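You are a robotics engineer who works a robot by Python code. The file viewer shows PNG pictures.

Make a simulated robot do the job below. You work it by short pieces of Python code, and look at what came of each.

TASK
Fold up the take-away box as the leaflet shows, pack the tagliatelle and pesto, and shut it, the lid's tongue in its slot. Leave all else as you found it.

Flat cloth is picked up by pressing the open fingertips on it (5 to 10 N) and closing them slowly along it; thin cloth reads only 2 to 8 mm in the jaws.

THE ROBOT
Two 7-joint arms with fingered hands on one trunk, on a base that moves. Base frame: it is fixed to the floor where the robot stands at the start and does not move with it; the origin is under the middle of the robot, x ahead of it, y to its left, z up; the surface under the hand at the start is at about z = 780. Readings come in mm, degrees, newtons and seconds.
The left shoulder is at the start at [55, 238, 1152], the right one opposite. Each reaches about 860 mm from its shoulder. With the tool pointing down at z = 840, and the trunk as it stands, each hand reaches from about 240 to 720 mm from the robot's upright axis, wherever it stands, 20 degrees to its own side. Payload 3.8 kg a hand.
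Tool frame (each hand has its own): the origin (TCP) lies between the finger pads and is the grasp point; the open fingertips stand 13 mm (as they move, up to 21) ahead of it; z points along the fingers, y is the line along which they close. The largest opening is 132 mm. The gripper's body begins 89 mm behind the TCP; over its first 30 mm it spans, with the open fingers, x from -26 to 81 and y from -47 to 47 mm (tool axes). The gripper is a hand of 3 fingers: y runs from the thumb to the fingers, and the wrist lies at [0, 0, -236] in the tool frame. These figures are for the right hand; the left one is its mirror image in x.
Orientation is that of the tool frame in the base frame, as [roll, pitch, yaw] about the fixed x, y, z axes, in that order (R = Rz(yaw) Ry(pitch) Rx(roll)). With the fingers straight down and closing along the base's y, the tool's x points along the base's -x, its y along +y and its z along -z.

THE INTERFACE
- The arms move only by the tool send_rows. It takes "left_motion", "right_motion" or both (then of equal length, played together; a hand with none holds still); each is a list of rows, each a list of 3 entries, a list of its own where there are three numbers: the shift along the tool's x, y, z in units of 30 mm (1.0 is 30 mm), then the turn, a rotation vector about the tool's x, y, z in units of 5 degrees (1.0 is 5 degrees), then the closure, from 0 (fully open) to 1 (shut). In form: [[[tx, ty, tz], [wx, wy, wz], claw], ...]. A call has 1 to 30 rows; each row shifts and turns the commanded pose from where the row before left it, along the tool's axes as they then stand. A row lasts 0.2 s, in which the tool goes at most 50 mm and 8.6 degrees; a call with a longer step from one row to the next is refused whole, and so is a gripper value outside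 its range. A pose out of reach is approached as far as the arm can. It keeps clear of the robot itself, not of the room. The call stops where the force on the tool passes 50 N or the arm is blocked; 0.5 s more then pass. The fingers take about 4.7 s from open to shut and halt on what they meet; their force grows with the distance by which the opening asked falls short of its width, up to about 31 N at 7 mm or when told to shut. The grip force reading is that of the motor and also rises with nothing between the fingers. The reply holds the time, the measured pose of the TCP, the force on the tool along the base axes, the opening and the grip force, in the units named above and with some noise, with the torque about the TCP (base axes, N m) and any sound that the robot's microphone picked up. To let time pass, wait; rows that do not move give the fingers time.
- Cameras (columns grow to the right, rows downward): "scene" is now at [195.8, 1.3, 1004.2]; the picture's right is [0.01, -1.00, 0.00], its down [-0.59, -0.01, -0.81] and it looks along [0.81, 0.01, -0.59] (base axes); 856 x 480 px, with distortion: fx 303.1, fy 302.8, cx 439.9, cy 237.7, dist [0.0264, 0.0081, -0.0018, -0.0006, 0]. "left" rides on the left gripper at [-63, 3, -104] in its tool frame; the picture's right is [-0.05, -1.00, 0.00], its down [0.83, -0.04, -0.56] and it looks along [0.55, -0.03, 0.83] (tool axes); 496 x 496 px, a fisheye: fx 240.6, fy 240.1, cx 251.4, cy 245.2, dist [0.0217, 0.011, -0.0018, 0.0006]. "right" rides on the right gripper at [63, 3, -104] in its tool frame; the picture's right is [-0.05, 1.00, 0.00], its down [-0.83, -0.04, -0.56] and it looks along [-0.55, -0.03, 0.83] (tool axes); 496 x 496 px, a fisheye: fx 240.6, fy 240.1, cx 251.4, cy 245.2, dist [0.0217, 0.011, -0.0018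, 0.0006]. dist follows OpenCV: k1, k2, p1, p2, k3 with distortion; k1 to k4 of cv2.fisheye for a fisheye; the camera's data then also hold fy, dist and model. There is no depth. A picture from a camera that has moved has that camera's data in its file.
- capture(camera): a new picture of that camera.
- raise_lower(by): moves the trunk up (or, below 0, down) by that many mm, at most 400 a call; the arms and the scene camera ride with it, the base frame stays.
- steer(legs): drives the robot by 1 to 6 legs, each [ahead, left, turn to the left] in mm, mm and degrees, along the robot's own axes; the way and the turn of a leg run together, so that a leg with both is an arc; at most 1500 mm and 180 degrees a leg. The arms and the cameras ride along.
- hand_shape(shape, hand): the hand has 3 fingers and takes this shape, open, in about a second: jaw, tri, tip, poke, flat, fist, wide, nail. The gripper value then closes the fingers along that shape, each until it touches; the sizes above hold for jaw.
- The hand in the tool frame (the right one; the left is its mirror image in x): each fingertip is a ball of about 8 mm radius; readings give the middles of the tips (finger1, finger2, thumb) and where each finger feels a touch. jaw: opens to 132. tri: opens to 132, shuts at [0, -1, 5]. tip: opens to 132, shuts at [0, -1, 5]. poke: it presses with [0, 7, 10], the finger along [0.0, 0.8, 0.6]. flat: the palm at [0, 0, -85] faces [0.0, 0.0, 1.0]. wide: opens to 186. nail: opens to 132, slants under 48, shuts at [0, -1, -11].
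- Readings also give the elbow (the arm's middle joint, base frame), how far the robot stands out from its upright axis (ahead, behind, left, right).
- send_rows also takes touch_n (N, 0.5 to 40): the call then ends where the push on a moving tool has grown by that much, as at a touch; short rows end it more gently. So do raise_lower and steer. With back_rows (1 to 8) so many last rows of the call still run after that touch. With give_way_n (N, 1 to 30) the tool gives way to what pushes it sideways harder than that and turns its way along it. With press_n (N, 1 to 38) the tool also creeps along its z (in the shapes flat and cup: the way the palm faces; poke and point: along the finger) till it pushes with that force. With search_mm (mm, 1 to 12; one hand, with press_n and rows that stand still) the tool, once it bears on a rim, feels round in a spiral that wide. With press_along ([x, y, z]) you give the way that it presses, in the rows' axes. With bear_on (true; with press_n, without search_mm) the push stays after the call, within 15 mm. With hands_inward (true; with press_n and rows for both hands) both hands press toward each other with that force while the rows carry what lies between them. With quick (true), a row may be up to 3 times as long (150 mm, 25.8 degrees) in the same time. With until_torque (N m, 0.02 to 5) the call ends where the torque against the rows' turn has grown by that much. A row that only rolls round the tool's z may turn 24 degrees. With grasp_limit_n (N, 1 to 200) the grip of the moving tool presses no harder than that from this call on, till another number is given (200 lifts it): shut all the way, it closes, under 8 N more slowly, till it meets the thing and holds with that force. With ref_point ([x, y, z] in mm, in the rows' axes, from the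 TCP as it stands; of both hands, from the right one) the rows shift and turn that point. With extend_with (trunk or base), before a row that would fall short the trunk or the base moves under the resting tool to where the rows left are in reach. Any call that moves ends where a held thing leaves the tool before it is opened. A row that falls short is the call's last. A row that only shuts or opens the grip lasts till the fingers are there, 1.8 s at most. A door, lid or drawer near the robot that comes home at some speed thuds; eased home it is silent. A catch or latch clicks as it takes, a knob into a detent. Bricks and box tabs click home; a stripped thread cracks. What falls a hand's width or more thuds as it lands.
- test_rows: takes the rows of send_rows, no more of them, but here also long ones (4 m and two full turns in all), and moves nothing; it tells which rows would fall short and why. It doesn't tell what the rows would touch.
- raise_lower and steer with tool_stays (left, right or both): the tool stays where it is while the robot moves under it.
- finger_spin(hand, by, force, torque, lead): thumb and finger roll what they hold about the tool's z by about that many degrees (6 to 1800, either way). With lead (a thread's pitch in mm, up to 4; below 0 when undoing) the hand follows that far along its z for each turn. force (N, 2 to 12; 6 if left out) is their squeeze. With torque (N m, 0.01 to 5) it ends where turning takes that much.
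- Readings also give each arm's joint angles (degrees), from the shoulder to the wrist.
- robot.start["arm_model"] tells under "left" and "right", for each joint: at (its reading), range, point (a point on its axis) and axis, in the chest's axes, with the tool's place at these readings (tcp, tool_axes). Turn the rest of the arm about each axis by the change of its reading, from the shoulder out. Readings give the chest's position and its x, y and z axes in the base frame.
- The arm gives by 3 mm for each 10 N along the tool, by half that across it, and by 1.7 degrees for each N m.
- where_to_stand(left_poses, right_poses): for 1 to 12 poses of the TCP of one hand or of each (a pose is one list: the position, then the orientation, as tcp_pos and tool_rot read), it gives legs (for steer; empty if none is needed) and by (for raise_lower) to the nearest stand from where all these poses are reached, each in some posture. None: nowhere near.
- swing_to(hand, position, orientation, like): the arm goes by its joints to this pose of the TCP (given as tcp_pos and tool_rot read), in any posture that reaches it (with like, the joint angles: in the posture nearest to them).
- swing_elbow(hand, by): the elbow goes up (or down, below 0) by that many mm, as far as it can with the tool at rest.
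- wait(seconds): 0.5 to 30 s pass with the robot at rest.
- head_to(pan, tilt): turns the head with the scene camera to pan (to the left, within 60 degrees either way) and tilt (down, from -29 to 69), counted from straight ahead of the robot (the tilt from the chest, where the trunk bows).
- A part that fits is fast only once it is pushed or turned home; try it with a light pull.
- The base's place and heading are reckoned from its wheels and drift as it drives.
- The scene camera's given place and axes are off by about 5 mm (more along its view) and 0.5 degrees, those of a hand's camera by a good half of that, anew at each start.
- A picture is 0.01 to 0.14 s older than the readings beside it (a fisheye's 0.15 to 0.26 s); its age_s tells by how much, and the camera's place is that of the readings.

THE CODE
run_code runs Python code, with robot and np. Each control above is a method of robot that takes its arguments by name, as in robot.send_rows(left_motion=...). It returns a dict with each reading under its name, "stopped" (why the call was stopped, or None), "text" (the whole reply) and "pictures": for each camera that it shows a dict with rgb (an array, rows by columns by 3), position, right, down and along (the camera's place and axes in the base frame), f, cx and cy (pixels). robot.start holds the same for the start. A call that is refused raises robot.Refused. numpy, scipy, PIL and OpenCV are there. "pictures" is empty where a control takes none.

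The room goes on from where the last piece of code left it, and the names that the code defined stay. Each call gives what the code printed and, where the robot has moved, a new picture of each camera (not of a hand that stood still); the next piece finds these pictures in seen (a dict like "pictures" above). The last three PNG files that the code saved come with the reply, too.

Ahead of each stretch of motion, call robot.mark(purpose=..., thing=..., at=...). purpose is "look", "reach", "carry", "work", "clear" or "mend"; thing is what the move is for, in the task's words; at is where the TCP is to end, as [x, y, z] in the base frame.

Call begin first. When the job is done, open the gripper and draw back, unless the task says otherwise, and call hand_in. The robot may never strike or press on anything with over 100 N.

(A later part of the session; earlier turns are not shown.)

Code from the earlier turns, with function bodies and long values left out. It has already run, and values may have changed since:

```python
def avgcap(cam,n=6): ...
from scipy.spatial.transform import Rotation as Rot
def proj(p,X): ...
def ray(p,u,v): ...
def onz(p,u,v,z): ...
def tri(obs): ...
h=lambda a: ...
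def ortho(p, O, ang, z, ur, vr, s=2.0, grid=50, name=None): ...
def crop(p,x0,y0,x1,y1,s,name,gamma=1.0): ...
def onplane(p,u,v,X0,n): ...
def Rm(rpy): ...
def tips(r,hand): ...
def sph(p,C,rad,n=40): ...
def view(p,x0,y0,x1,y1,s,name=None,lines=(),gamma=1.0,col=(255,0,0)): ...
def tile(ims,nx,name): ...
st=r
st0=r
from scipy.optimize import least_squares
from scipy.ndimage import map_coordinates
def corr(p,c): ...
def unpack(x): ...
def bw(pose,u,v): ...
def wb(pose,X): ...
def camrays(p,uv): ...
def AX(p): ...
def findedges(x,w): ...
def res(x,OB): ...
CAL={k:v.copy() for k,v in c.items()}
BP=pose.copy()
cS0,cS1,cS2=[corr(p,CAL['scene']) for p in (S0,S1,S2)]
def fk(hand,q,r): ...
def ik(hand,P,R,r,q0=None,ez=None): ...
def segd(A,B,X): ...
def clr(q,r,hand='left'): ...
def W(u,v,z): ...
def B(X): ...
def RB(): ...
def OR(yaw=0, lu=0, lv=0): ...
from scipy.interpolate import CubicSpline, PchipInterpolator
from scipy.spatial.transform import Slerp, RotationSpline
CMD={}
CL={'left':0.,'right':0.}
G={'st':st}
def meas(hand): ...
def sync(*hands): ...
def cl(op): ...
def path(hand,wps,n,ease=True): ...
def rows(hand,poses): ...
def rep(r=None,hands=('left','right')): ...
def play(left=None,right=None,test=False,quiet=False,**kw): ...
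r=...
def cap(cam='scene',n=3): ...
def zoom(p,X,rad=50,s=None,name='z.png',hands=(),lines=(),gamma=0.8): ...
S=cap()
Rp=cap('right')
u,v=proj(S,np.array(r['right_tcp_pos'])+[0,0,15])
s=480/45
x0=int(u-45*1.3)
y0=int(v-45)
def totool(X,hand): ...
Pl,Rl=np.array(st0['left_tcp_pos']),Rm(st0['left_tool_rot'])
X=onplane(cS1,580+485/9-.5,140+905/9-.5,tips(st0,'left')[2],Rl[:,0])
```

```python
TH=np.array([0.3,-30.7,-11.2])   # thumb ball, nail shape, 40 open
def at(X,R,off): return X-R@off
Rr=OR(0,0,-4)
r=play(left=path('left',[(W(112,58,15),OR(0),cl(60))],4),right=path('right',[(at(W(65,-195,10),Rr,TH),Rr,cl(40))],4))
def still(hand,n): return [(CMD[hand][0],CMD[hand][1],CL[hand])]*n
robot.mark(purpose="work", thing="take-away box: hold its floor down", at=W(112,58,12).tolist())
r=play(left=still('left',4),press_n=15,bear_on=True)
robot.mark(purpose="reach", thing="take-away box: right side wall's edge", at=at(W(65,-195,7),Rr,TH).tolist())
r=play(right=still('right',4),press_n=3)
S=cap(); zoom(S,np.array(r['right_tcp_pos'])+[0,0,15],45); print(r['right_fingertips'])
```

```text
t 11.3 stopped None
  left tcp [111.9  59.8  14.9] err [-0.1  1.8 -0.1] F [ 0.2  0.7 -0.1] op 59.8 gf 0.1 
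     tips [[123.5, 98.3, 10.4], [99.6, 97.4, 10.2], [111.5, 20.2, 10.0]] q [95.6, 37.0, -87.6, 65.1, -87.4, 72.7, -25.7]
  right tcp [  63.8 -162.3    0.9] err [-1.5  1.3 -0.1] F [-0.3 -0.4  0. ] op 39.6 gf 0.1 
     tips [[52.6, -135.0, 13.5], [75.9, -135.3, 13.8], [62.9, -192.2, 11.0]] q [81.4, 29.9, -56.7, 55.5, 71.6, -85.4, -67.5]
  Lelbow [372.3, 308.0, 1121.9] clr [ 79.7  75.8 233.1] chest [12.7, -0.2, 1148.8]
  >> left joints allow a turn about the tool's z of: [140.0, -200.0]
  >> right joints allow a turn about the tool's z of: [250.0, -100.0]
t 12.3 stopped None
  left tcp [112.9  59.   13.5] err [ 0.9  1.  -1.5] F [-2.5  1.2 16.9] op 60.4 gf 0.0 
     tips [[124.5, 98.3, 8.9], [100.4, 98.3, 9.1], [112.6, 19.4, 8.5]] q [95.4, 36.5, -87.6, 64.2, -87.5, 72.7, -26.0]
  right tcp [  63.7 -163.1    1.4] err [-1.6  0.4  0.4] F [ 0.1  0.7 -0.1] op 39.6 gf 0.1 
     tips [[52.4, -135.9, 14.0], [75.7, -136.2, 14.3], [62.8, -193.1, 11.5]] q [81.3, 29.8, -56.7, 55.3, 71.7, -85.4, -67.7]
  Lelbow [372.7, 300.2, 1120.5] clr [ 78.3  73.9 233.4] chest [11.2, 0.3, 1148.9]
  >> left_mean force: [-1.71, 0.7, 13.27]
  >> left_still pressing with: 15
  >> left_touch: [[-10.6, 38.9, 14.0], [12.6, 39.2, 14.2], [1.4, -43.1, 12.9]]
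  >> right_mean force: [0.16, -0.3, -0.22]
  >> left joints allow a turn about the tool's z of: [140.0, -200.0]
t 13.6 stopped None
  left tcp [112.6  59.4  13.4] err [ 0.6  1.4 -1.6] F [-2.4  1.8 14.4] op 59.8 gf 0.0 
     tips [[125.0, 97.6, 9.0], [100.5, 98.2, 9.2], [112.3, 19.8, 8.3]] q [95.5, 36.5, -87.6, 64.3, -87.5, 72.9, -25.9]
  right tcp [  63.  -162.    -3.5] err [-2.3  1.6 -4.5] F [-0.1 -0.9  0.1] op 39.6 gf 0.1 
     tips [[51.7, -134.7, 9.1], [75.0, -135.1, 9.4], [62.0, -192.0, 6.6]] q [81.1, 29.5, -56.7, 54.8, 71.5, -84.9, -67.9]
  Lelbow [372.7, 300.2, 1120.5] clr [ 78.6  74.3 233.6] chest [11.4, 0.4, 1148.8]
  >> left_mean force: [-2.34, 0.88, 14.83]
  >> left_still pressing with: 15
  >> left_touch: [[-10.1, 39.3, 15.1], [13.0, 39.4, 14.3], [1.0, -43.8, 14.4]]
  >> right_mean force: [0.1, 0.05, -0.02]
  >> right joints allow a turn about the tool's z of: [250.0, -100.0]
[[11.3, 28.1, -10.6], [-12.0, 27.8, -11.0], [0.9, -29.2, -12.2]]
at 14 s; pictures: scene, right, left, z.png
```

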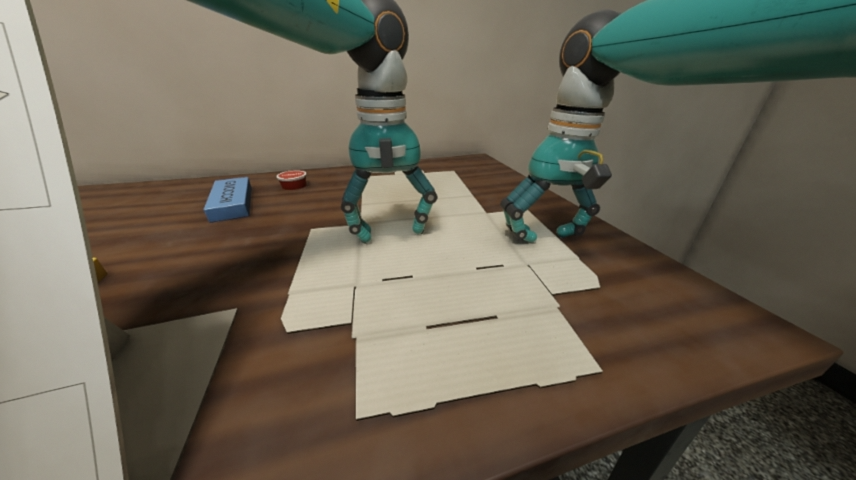

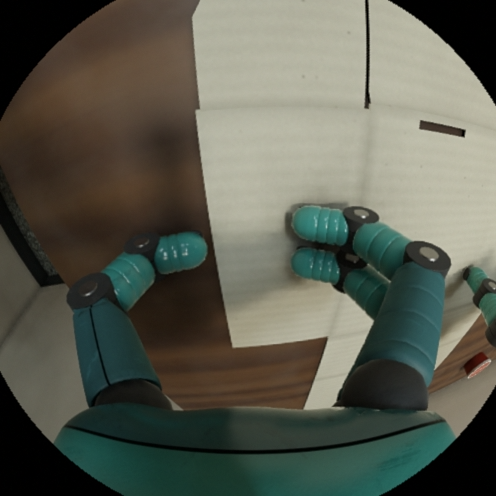

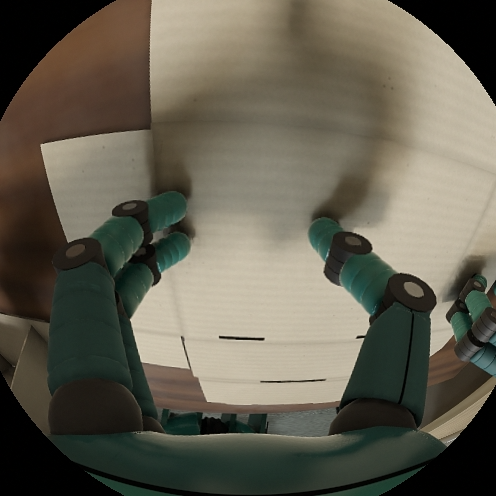

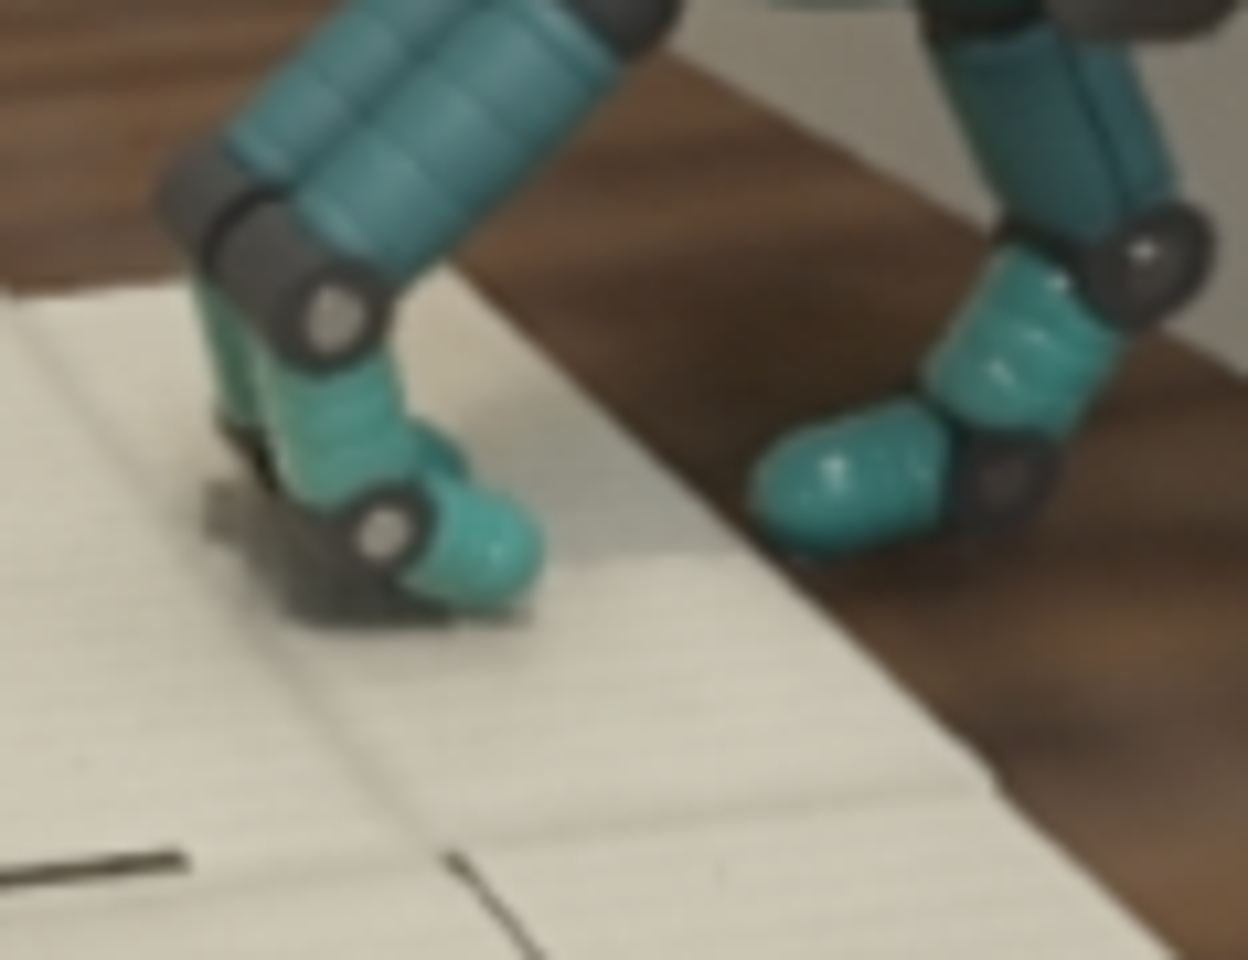

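```python
def lin(hand,d,n,R=None,c=None):
    P0,R0_=CMD[hand]; d=RB()@np.array(d,float)
    return [(P0+d*(i+1)/n,R0_,CL[hand] if c is None else c) for i in range(n)]
def syncp(hand): CMD[hand]=(meas(hand)[0],CMD[hand][1])
syncp('left'); syncp('right')
r=play(right=still('right',4)+lin('right',[0,8,0],8),press_n=3)
S=cap(); zoom(S,np.array(r['right_tcp_pos'])+[0,0,15],45); print(r['right_fingertips'],r['right_moment'])
Rp=cap('right'); crop(Rp,110,170,400,320,6,'a.png',0.8);
```

```text
t 16.5 stopped None
  left tcp [112.7  59.3  13.1] err [ 0.1 -0.1 -0.3] F [-2.   2.7 14. ] op 60.0 gf 0.2 
     tips [[125.0, 97.4, 8.6], [100.5, 98.0, 8.6], [112.4, 19.7, 8.2]] q [95.4, 36.6, -87.6, 64.4, -87.6, 72.7, -26.0]
  right tcp [  65.7 -155.8   -3.9] err [ 2.7 -1.8 -0.4] F [ 1.  -2.   2.7] op 40.3 gf 0.1 
     tips [[54.5, -128.4, 8.6], [77.8, -128.8, 8.9], [65.5, -186.6, 6.4]] q [81.1, 29.0, -56.9, 55.4, 70.8, -84.9, -66.8]
  Lelbow [372.0, 303.3, 1120.6] clr [ 78.5  74.1 232.9] chest [11.2, 0.3, 1148.9]
  >> left_still pressing with: 15
  >> left_touch: [[-10.5, 39.1, 14.4], [13.4, 39.7, 13.6], [2.8, -44.4, 13.0]]
  >> right_touch: [-, [-11.0, 23.8, -2.0], [0.0, -26.1, -4.2]]
  >> right joints allow a turn about the tool's z of: [250.0, -100.0]
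[[11.3, 28.1, -10.6], [-12.0, 27.8, -11.0], [0.1, -30.0, -12.3]] [-0.06, 0.0, 0.01]
at 17 s; pictures: scene, right, z.png, a.png
```

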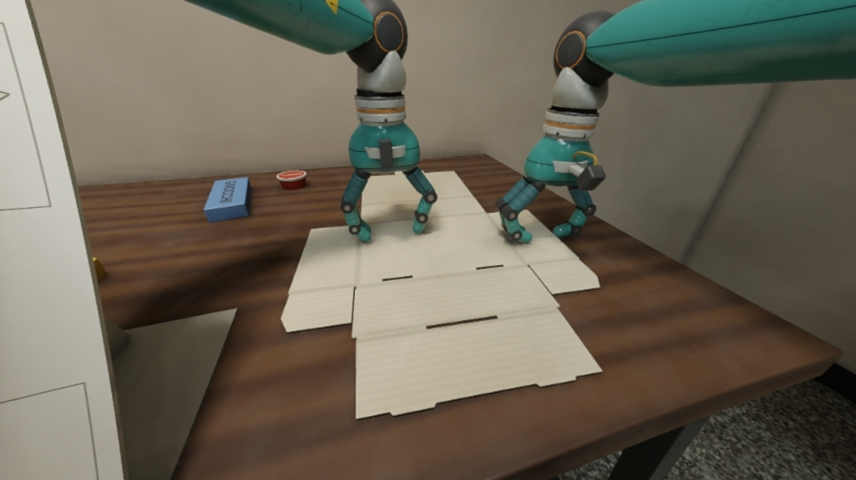

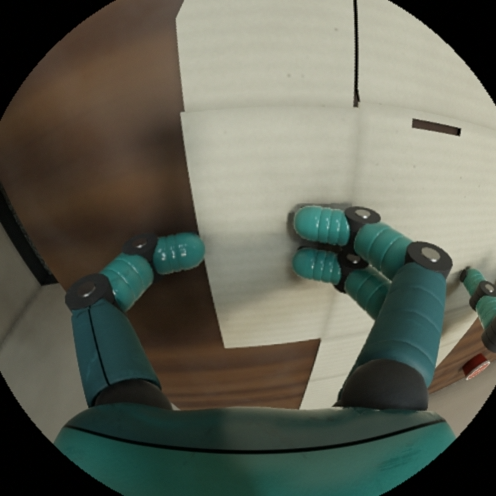

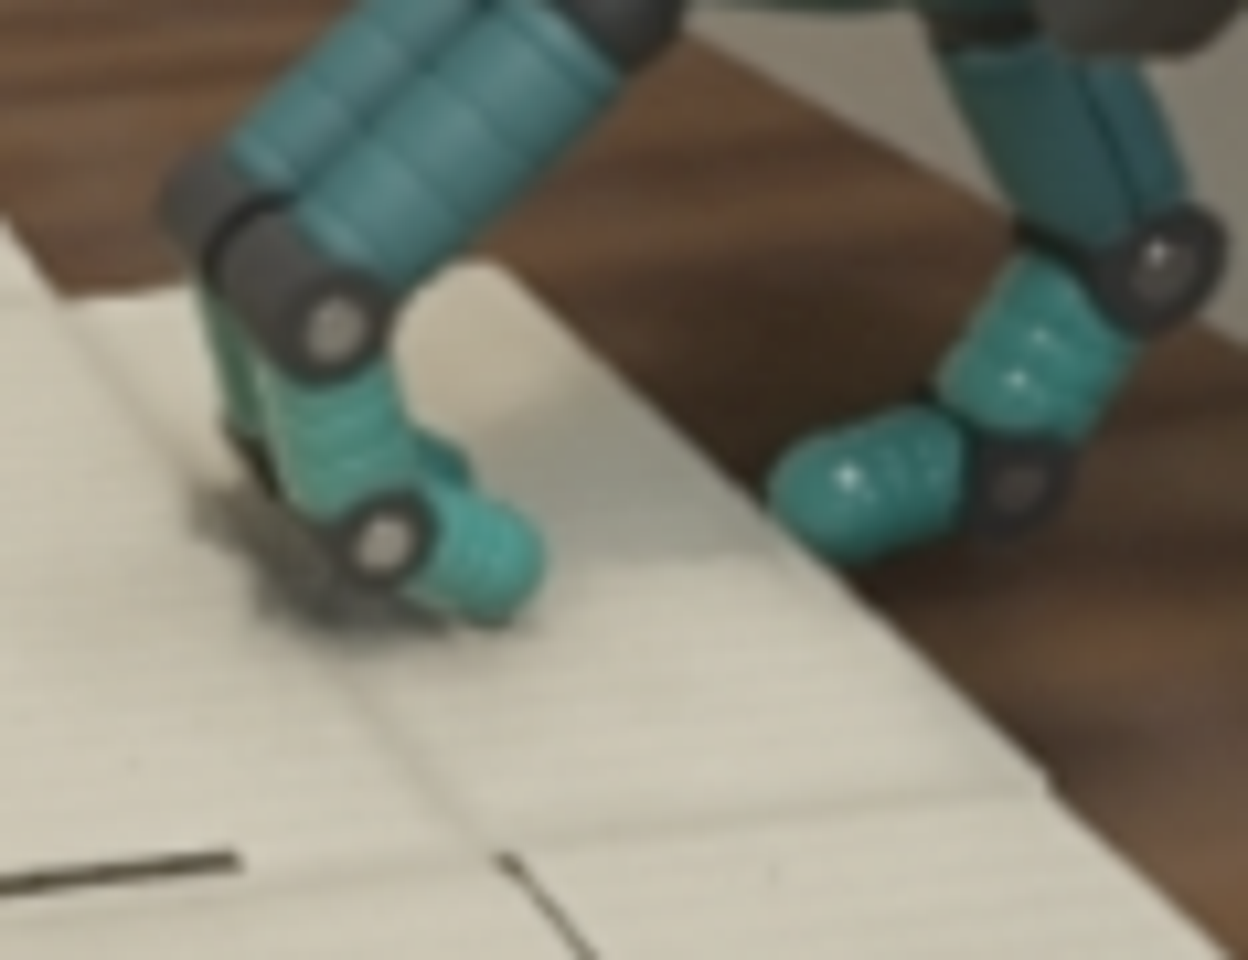

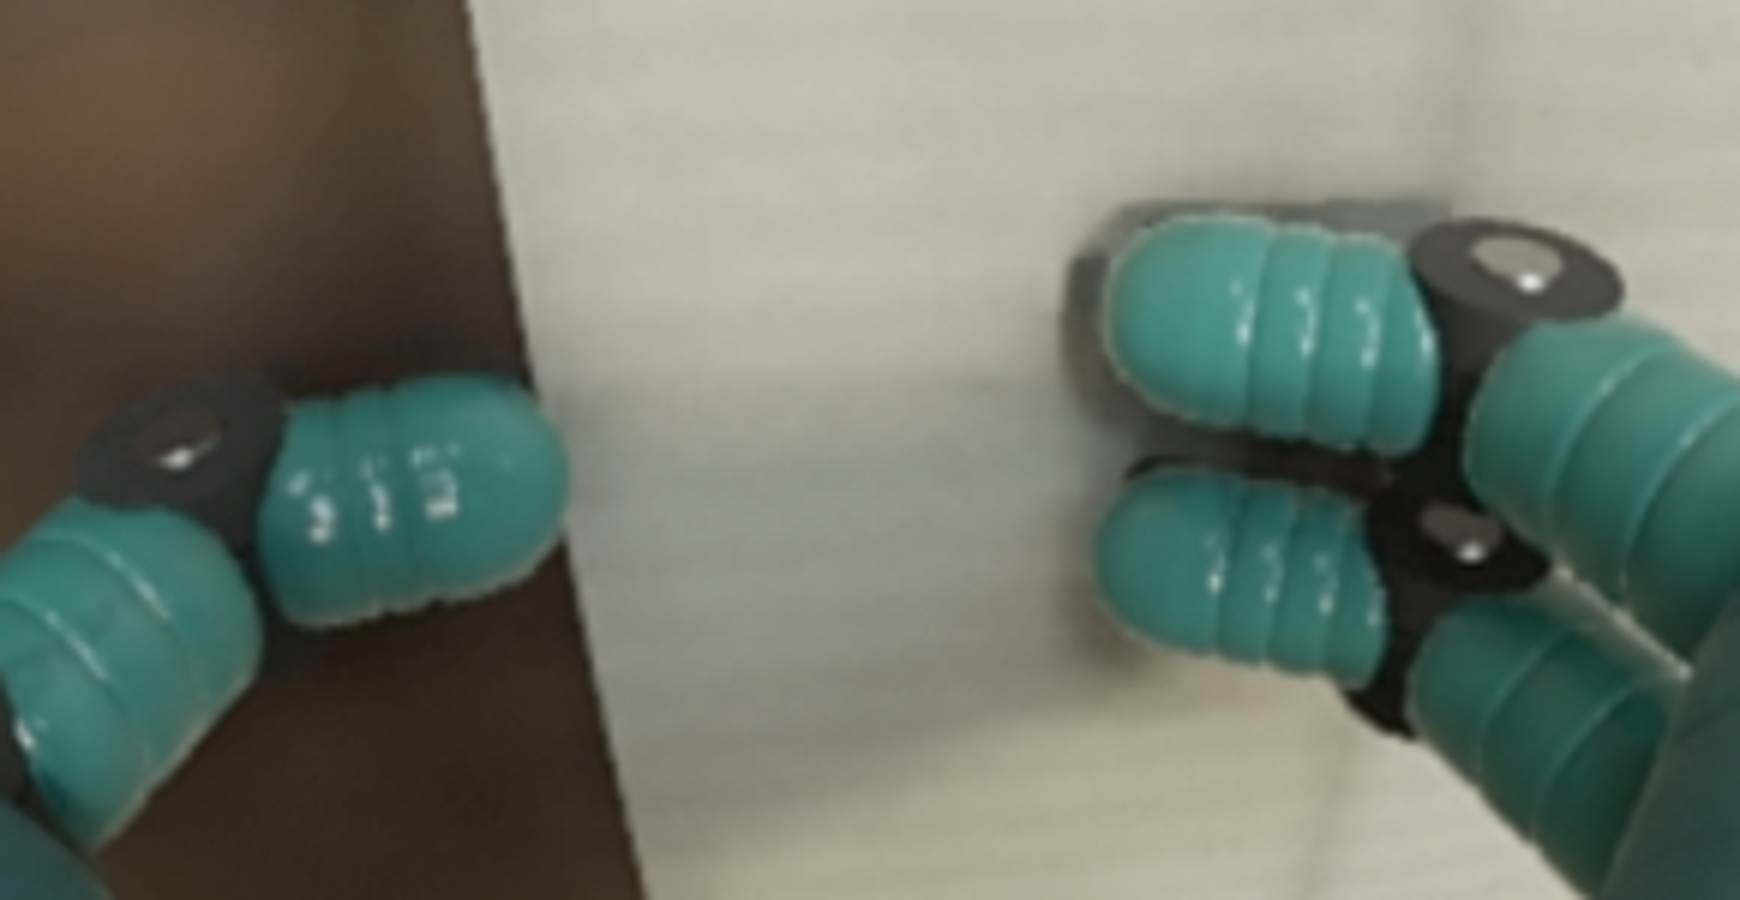

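```python
NT=np.array([0,-26.1,-4.2])
syncp('right'); P,R=CMD['right']; N0=P+R@NT; print(B(N0), np.degrees(Rot.from_matrix(RB().T@meas('right')[1]@R.T@RB()).as_rotvec()))
ps=[]
for i,(tl,dv) in enumerate([(-5,0),(-6,0),(-7,0),(-7,0.5),(-7,1.5),(-7,2.5),(-7,3.5)]):
    Rr=OR(0,0,tl); ps.append((at(N0+RB()@[0,dv,0],Rr,NT),Rr,cl(40)))
r=play(right=ps,press_n=3)
S=cap(); zoom(S,np.array(r['right_tcp_pos'])+[0,0,15],45); print(r['right_fingertips'],r['right_moment'])
Rp=cap('right'); crop(Rp,110,170,400,320,6,'a.png',0.8);
```

```text
[  65.7 -182.1   -1.5] [-0.2  0.1 -0.2]
t 18.3 stopped None
  left tcp [112.7  58.9  13.6] err [ 0.1 -0.4  0.2] F [-2.1  2.3 14.8] op 60.0 gf 0.1 
     tips [[125.1, 97.1, 9.2], [100.6, 97.7, 9.3], [112.4, 19.4, 8.6]] q [95.4, 36.6, -87.6, 64.5, -87.6, 72.7, -25.9]
  right tcp [  63.6 -155.1   -2.5] err [-2.1 -2.9  0. ] F [ 0.  -7.9  3.1] op 40.5 gf 0.1 
     tips [[52.3, -128.4, 11.2], [75.6, -128.7, 11.6], [63.1, -187.0, 4.3]] q [80.5, 29.5, -55.4, 55.1, 72.4, -84.6, -68.3]
  Lelbow [372.0, 303.3, 1120.6] clr [ 78.6  74.  233. ] chest [11.2, -0.1, 1148.9]
  >> left_still pressing with: 15
  >> left_touch: [[-9.8, 39.3, 14.5], [13.0, 39.2, 13.4], [2.4, -43.1, 13.7]]
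  >> right_touch: [-, -, [0.1, -26.5, -2.6]]
  >> right joints allow a turn about the tool's z of: [250.0, -100.0]
[[11.3, 28.1, -10.6], [-12.0, 27.8, -11.0], [0.4, -30.9, -10.4]] [-0.09, -0.06, -0.01]
at 18 s; pictures: scene, z.png, a.png
```

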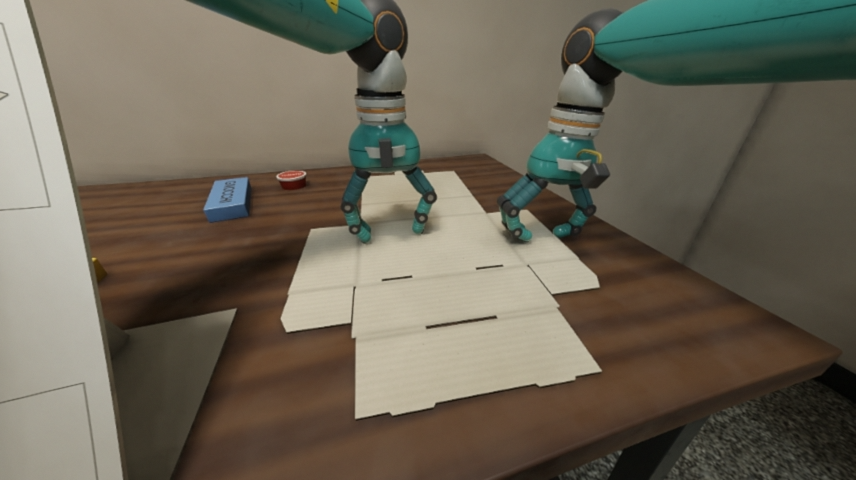

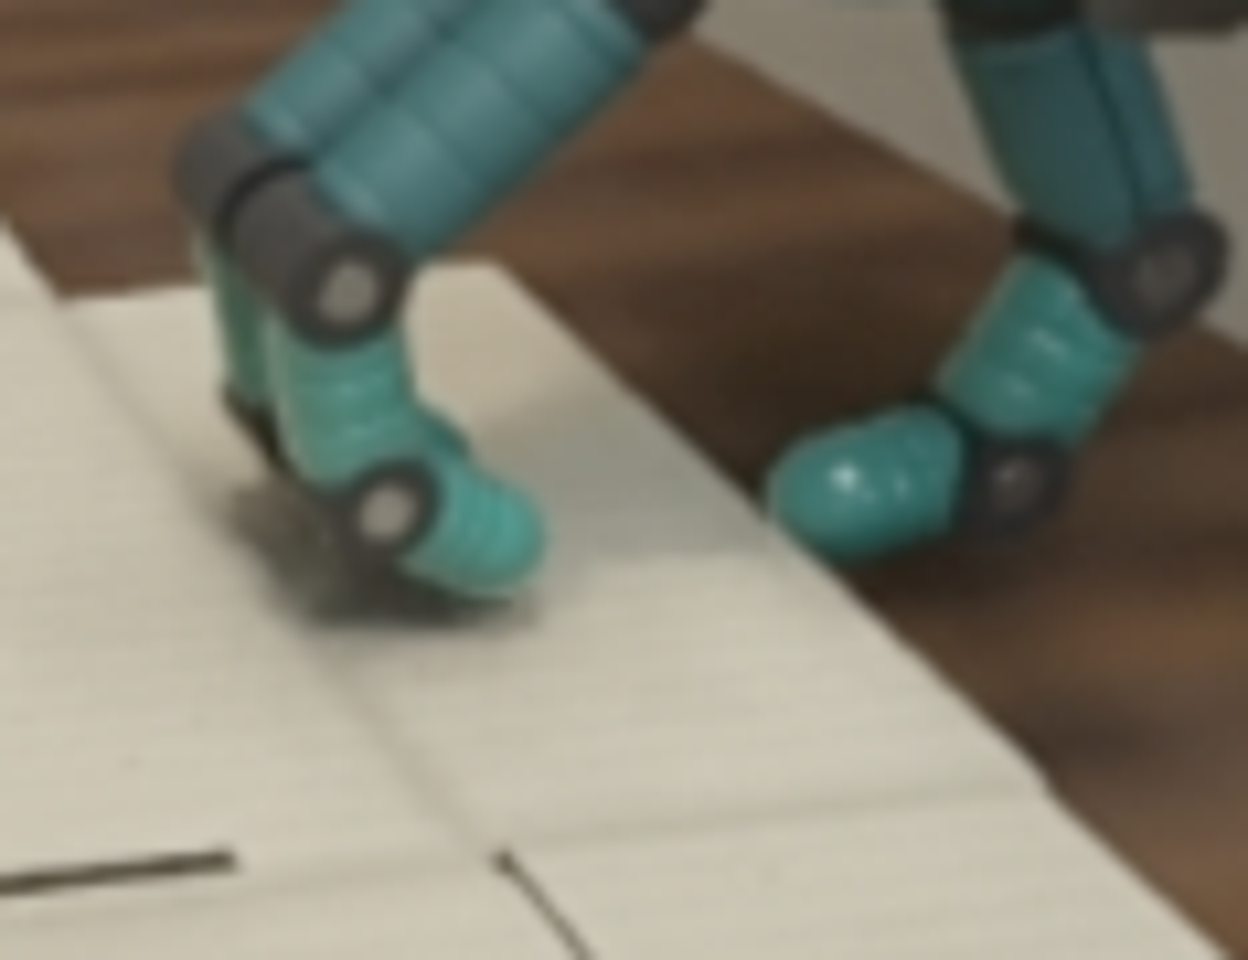

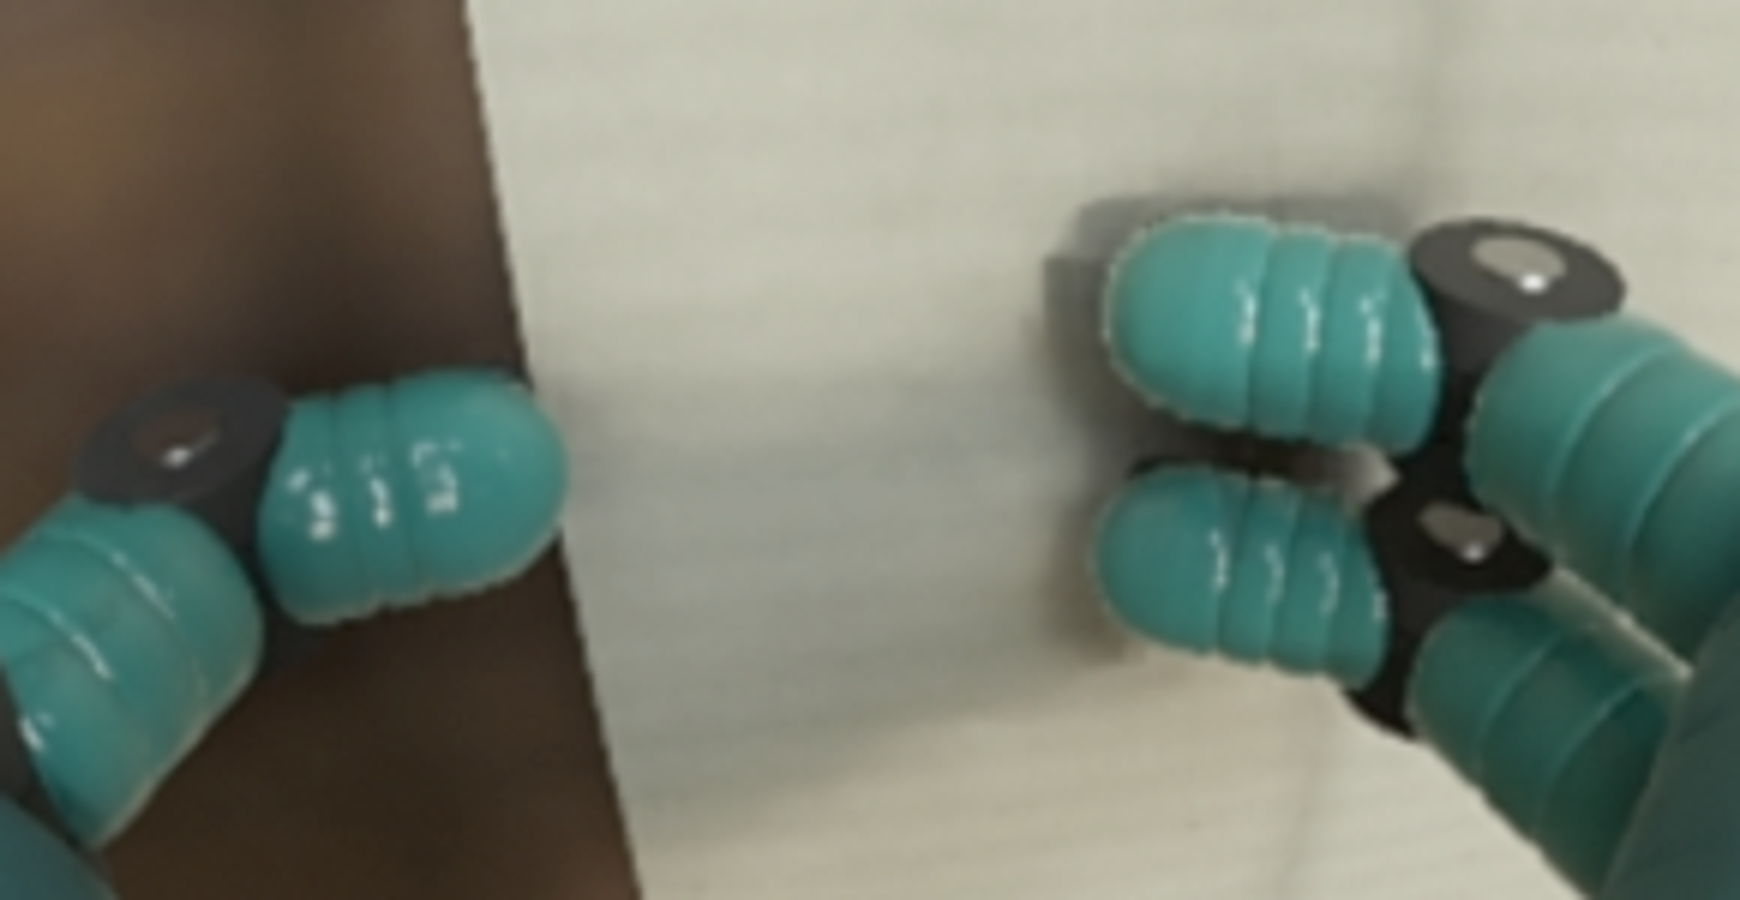

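```python
P0a,Ra=CMD['right']
def arcd(th,Rad): return RB()@np.array([0,Rad*(1-np.cos(np.radians(th))),Rad*np.sin(np.radians(th))])
robot.mark(purpose="work", thing="take-away box: fold the right side wall up", at=(P0a+arcd(110,73)).tolist())
r=play(right=[(P0a+arcd(t,73),Ra,cl(40)) for t in (2,5,9,14,20,26,31,35)])
S=cap(); zoom(S,np.array(r['right_tcp_pos'])+[0,0,0],55); print(r['right_fingertips'],r['right_moment'])
```

```text
t 21.1 stopped None
  left tcp [112.2  59.1  14.2] err [-0.4 -0.3  0.8] F [ 0.4  2.1 14.8] op 60.8 gf 0.1 
     tips [[124.6, 97.3, 9.9], [100.1, 97.9, 10.0], [112.0, 18.9, 10.1]] q [95.5, 36.6, -87.6, 64.4, -87.6, 72.9, -26.0]
  right tcp [  64.7 -138.4   37. ] err [-0.9  0.6 -2.4] F [ 0.4 -0.  -0.5] op 39.8 gf 0.0 
     tips [[53.4, -111.8, 50.9], [76.7, -112.1, 51.2], [64.4, -168.6, 45.9]] q [83.0, 30.3, -53.9, 59.1, 73.6, -88.7, -64.9]
  Lelbow [372.0, 303.3, 1120.6] clr [ 78.8  74.5 233.4] chest [11.5, 0.4, 1148.8]
  >> left_still pressing with: 15
  >> left_touch: [[-9.8, 39.1, 14.0], [13.0, 38.6, 14.0], [2.1, -44.2, 14.3]]
  >> right joints allow a turn about the tool's z of: [280.0, -100.0]
[[11.3, 28.1, -10.6], [-12.0, 27.8, -11.0], [0.4, -29.0, -12.4]] [-0.02, -0.03, 0.02]
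at 21 s; pictures: scene, right, z.png
```

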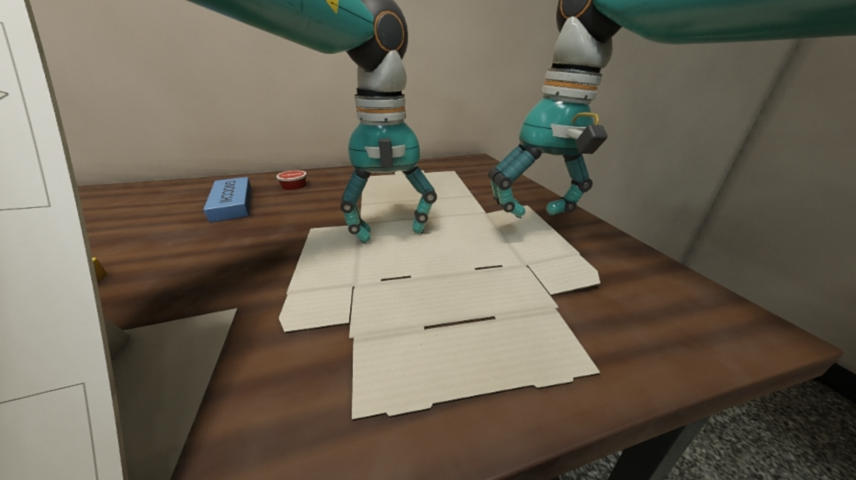

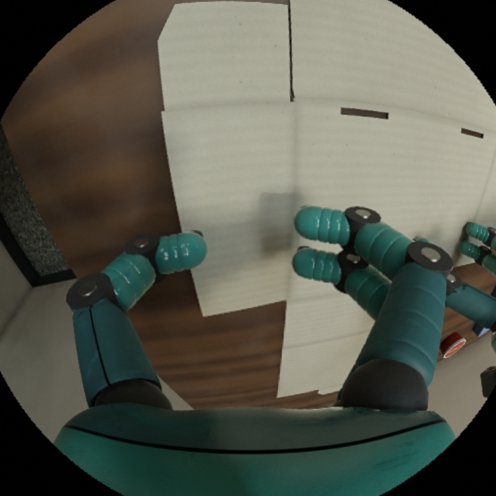

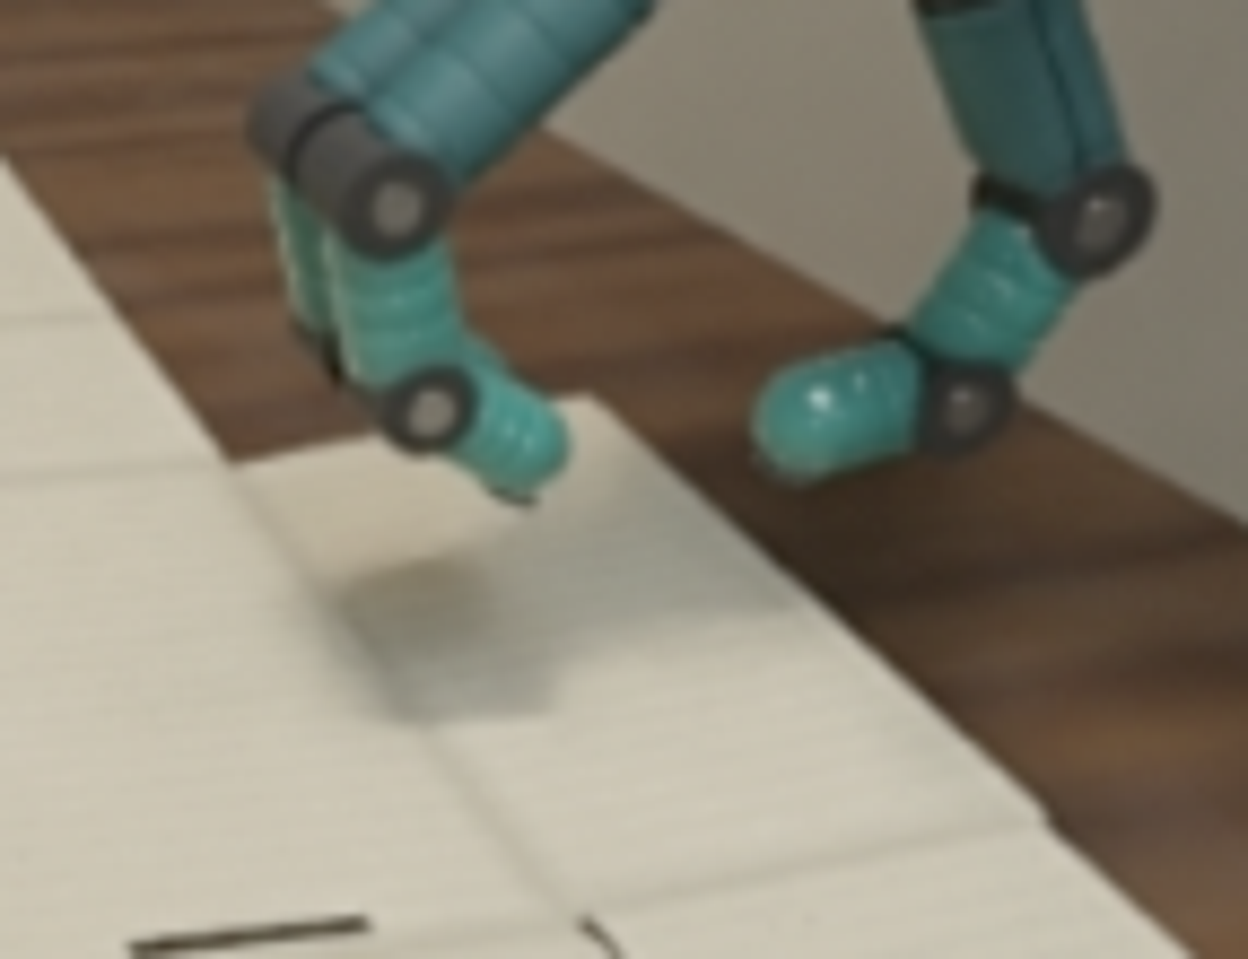

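```python
UF,UE,UB,UL,UT=1.5,4.5,163.5,241.,402.; VS=106.3; US1,US2=-74.3,-81.
PAN={
'base':(None,None,None,[(UF,-VS),(UB,-VS),(UB,VS),(UF,VS)]),
'front':('base',(UF,0),(0,1),[(UF,-108),(US1,-108),(US1,108),(UF,108)]),
'spine':('front',(US1,0),(0,1),[(US1,-103.5),(US2,-103.5),(US2,103.5),(US1,103.5)]),
'inner':('spine',(US2,0),(0,1),[(US2,-103.5),(-153.6,-101),(-153.6,-76),(-156.6,-74),(-156.6,-43),(-153.6,-41),(-153.6,41),(-156.6,43),(-156.6,74),(-153.6,76),(-153.6,101),(US2,103.5)]),
'back':('base',(UB,0),(0,-1),[(UB,-106.7),(UL,-106.7),(UL,106.7),(UB,106.7)]),
'lid':('back',(UL,0),(0,-1),[(UL,-106.7),(UT,-106.7),(UT,-34.5),(UT,34.5),(UT,106.7),(UL,106.7)]),
'tongue':('lid',(UT,0),(0,-1),[(UT,-34.5),(422,-34.5),(435,-24),(435,24),(422,34.5),(UT,34.5)])}
for s_,n_ in ((1,'L'),(-1,'R')):
    PAN['side'+n_]=('base',(0,s_*VS),(s_,0),[(UE,s_*VS),(UE,s_*181.4),(161.5,s_*181.4),(161.5,s_*VS)])
    PAN['ear'+n_]=('side'+n_,(UE,0),(0,1),[(UE,s_*109.3),(-55.8,s_*109.3),(-55.8,s_*169.5),(-36,s_*179.4),(UE,s_*179.4)])
HOLES=[('base',[(5.5,40),(9.8,40),(9.8,77),(5.5,77)]),('base',[(5.5,-40),(9.8,-40),(9.8,-77),(5.5,-77)]),('spine',[(-75,-36.5),(-79.3,-36.5),(-79.3,36.5),(-75,36.5)])]
ANG={k:0. for k in PAN if k!='base'}
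def pb(name,pts,ang=None):
    ang=ang or ANG
    X=np.array(pts,float); X=X.reshape(-1,X.shape[-1])
    if X.shape[1]==2: X=np.c_[X,np.zeros(len(X))]
    while name!='base':
        par,o,ax,_=PAN[name]; o=np.r_[o,0]
        X=Rot.from_rotvec(np.r_[ax,0]*np.radians(ang[name])).apply(X-o)+o; name=par
    return X
def pw(name,pts,ang=None,pose=None):
    X=pb(name,pts,ang); Y=bw(BP if pose is None else pose,X[:,0],X[:,1]); Y[:,2]+=X[:,2]; return Y
def dens(poly,n=8):
    p=np.array(list(poly)+[poly[0]],float); return np.concatenate([np.linspace(p[i],p[i+1],n) for i in range(len(poly))])
def wire(): return [pw(k,dens(v[3])) for k,v in PAN.items()]+[pw(k,dens(v)) for k,v in HOLES]
def fitpts(obs,free,pose=True,apply=True):
    # obs: (picture, panel, (u,v), (col,row))
    def un(x):
        a=dict(ANG); a.update(zip(free,x[3:])); return a,np.r_[x[:3] if pose else BP[:3],BP[3]]
    def f(x):
        a,ps=un(x); return np.r_[np.concatenate([proj(p,pw(k,uv,a,ps)[0])-px for p,k,uv,px in obs]),0.01*(x[:3]-BP[:3])]
    s=least_squares(f,np.r_[BP[:3],[ANG[k] for k in free]],loss='soft_l1'); a,ps=un(s.x)
    print('pose',ps.round(2).tolist(),{k:round(float(a[k]),1) for k in free},'res',s.fun[:-3].round(1).tolist())
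    if apply: ANG.update(a); BP[:]=ps
def fitedges(pics,free,pose=True,ws=(6,3,2),skip=(),thr=35):
    # light-to-dark steps along the free edges of the panels
    S_=[]
    for k,v in PAN.items():
        if k=='base' or k in skip: continue
        pl=np.array(v[3],float); cen=pl.mean(0)
        for i in range(len(pl)-1):
            a,b=pl[i],pl[i+1]; L=np.linalg.norm(b-a)
            if L<15: continue
            t=(b-a)/L; n=np.array([t[1],-t[0]]); n*=np.sign(n@(a-cen))
            for s in np.arange(5,L-4,7): S_.append((k,a+t*s,t,n))
    def un(x):
        a=dict(ANG); a.update(zip(free,x[3:])); return a,np.r_[x[:3] if pose else BP[:3],BP[3]]
    keys=np.array([s[0] for s in S_]); A=np.array([s[1] for s in S_]); T=np.array([s[2] for s in S_]); N=np.array([s[3] for s in S_])
    def allp(Q,a,ps):
        X=np.zeros((len(Q),3))
        for k in set(keys): X[keys==k]=pw(k,Q[keys==k],a,ps)
        return X
    x=np.r_[BP[:3],[ANG[k] for k in free]]
    for w in ws:
        a,ps=un(x); ob=[]
        for p in pics:
            g=p['rgb'].astype(float); P=proj(p,allp(A,a,ps)); Tn=proj(p,allp(A+T,a,ps))-P; Nn=proj(p,allp(A+N,a,ps))-P; idx=[];tg=[];ns=[]
            for i in range(len(A)):
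                if P[i,0]<10 or P[i,1]<10 or P[i,0]>g.shape[1]-10 or P[i,1]>g.shape[0]-10: continue
                if p['model']=='fisheye' and np.hypot(P[i,0]-251,P[i,1]-245)>262: continue
                nn=np.array([-Tn[i,1],Tn[i,0]]); nn/=np.linalg.norm(nn); nn*=np.sign(nn@Nn[i])
                ss=np.arange(-w-3,w+3.01,0.25); Q=P[i]+ss[:,None]*nn
                pr=np.array([map_coordinates(g[...,j],[Q[:,1],Q[:,0]],order=1) for j in range(2)])
                hi=pr[1,:6].mean(); lo=pr[1,-6:].mean()
                if hi-lo<thr or pr[0,-6:].mean()<lo*1.1 or pr[0,:6].mean()<hi*0.97 or (pr[0]-0.95*pr[1]).min()<0: continue
                th=(hi+lo)/2; j=np.argmax(pr[1]<th)
                if j==0: continue
                s0=ss[j-1]+0.25*(pr[1,j-1]-th)/(pr[1,j-1]-pr[1,j]); idx.append(i); tg.append(P[i]+s0*nn); ns.append(nn)
            if idx: ob.append((p,idx,np.array(tg),np.array(ns)))
        x0=x.copy()
        def f(x):
            X=allp(A,*un(x)); return np.r_[np.concatenate([((proj(p,X[i])-tg)*ns).sum(1) for p,i,tg,ns in ob]),0.02*(x-x0)]
        s=least_squares(f,x,loss='cauchy',f_scale=0.7); x=s.x
    a,ps=un(x); ANG.update(a); BP[:]=ps
    print('pose',ps.round(2).tolist(),{k:round(float(a[k]),1) for k in free},'n',[len(o[1]) for o in ob],'med',np.median(abs(s.fun)).round(2),{k:int(sum((keys[o[1]]==k).sum() for o in ob)) for k in free})
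Rp=cap('right'); Lp=cap('left'); ANG['sideR']=5
fitedges([S,Rp,Lp],['sideR','earR'],ws=(8,4,2))
view(S,250,150,630,430,4,'a.png',wire()); view(Rp,0,0,496,496,2,'b.png',wire());
```

```text
pose [491.42, 28.2, 15.53, 783.1] {'sideR': 6.6, 'earR': 0.4} n [178, 87, 83] med 0.28 {'sideR': 59, 'earR': 27}
at 21 s; pictures: a.png, b.png
```

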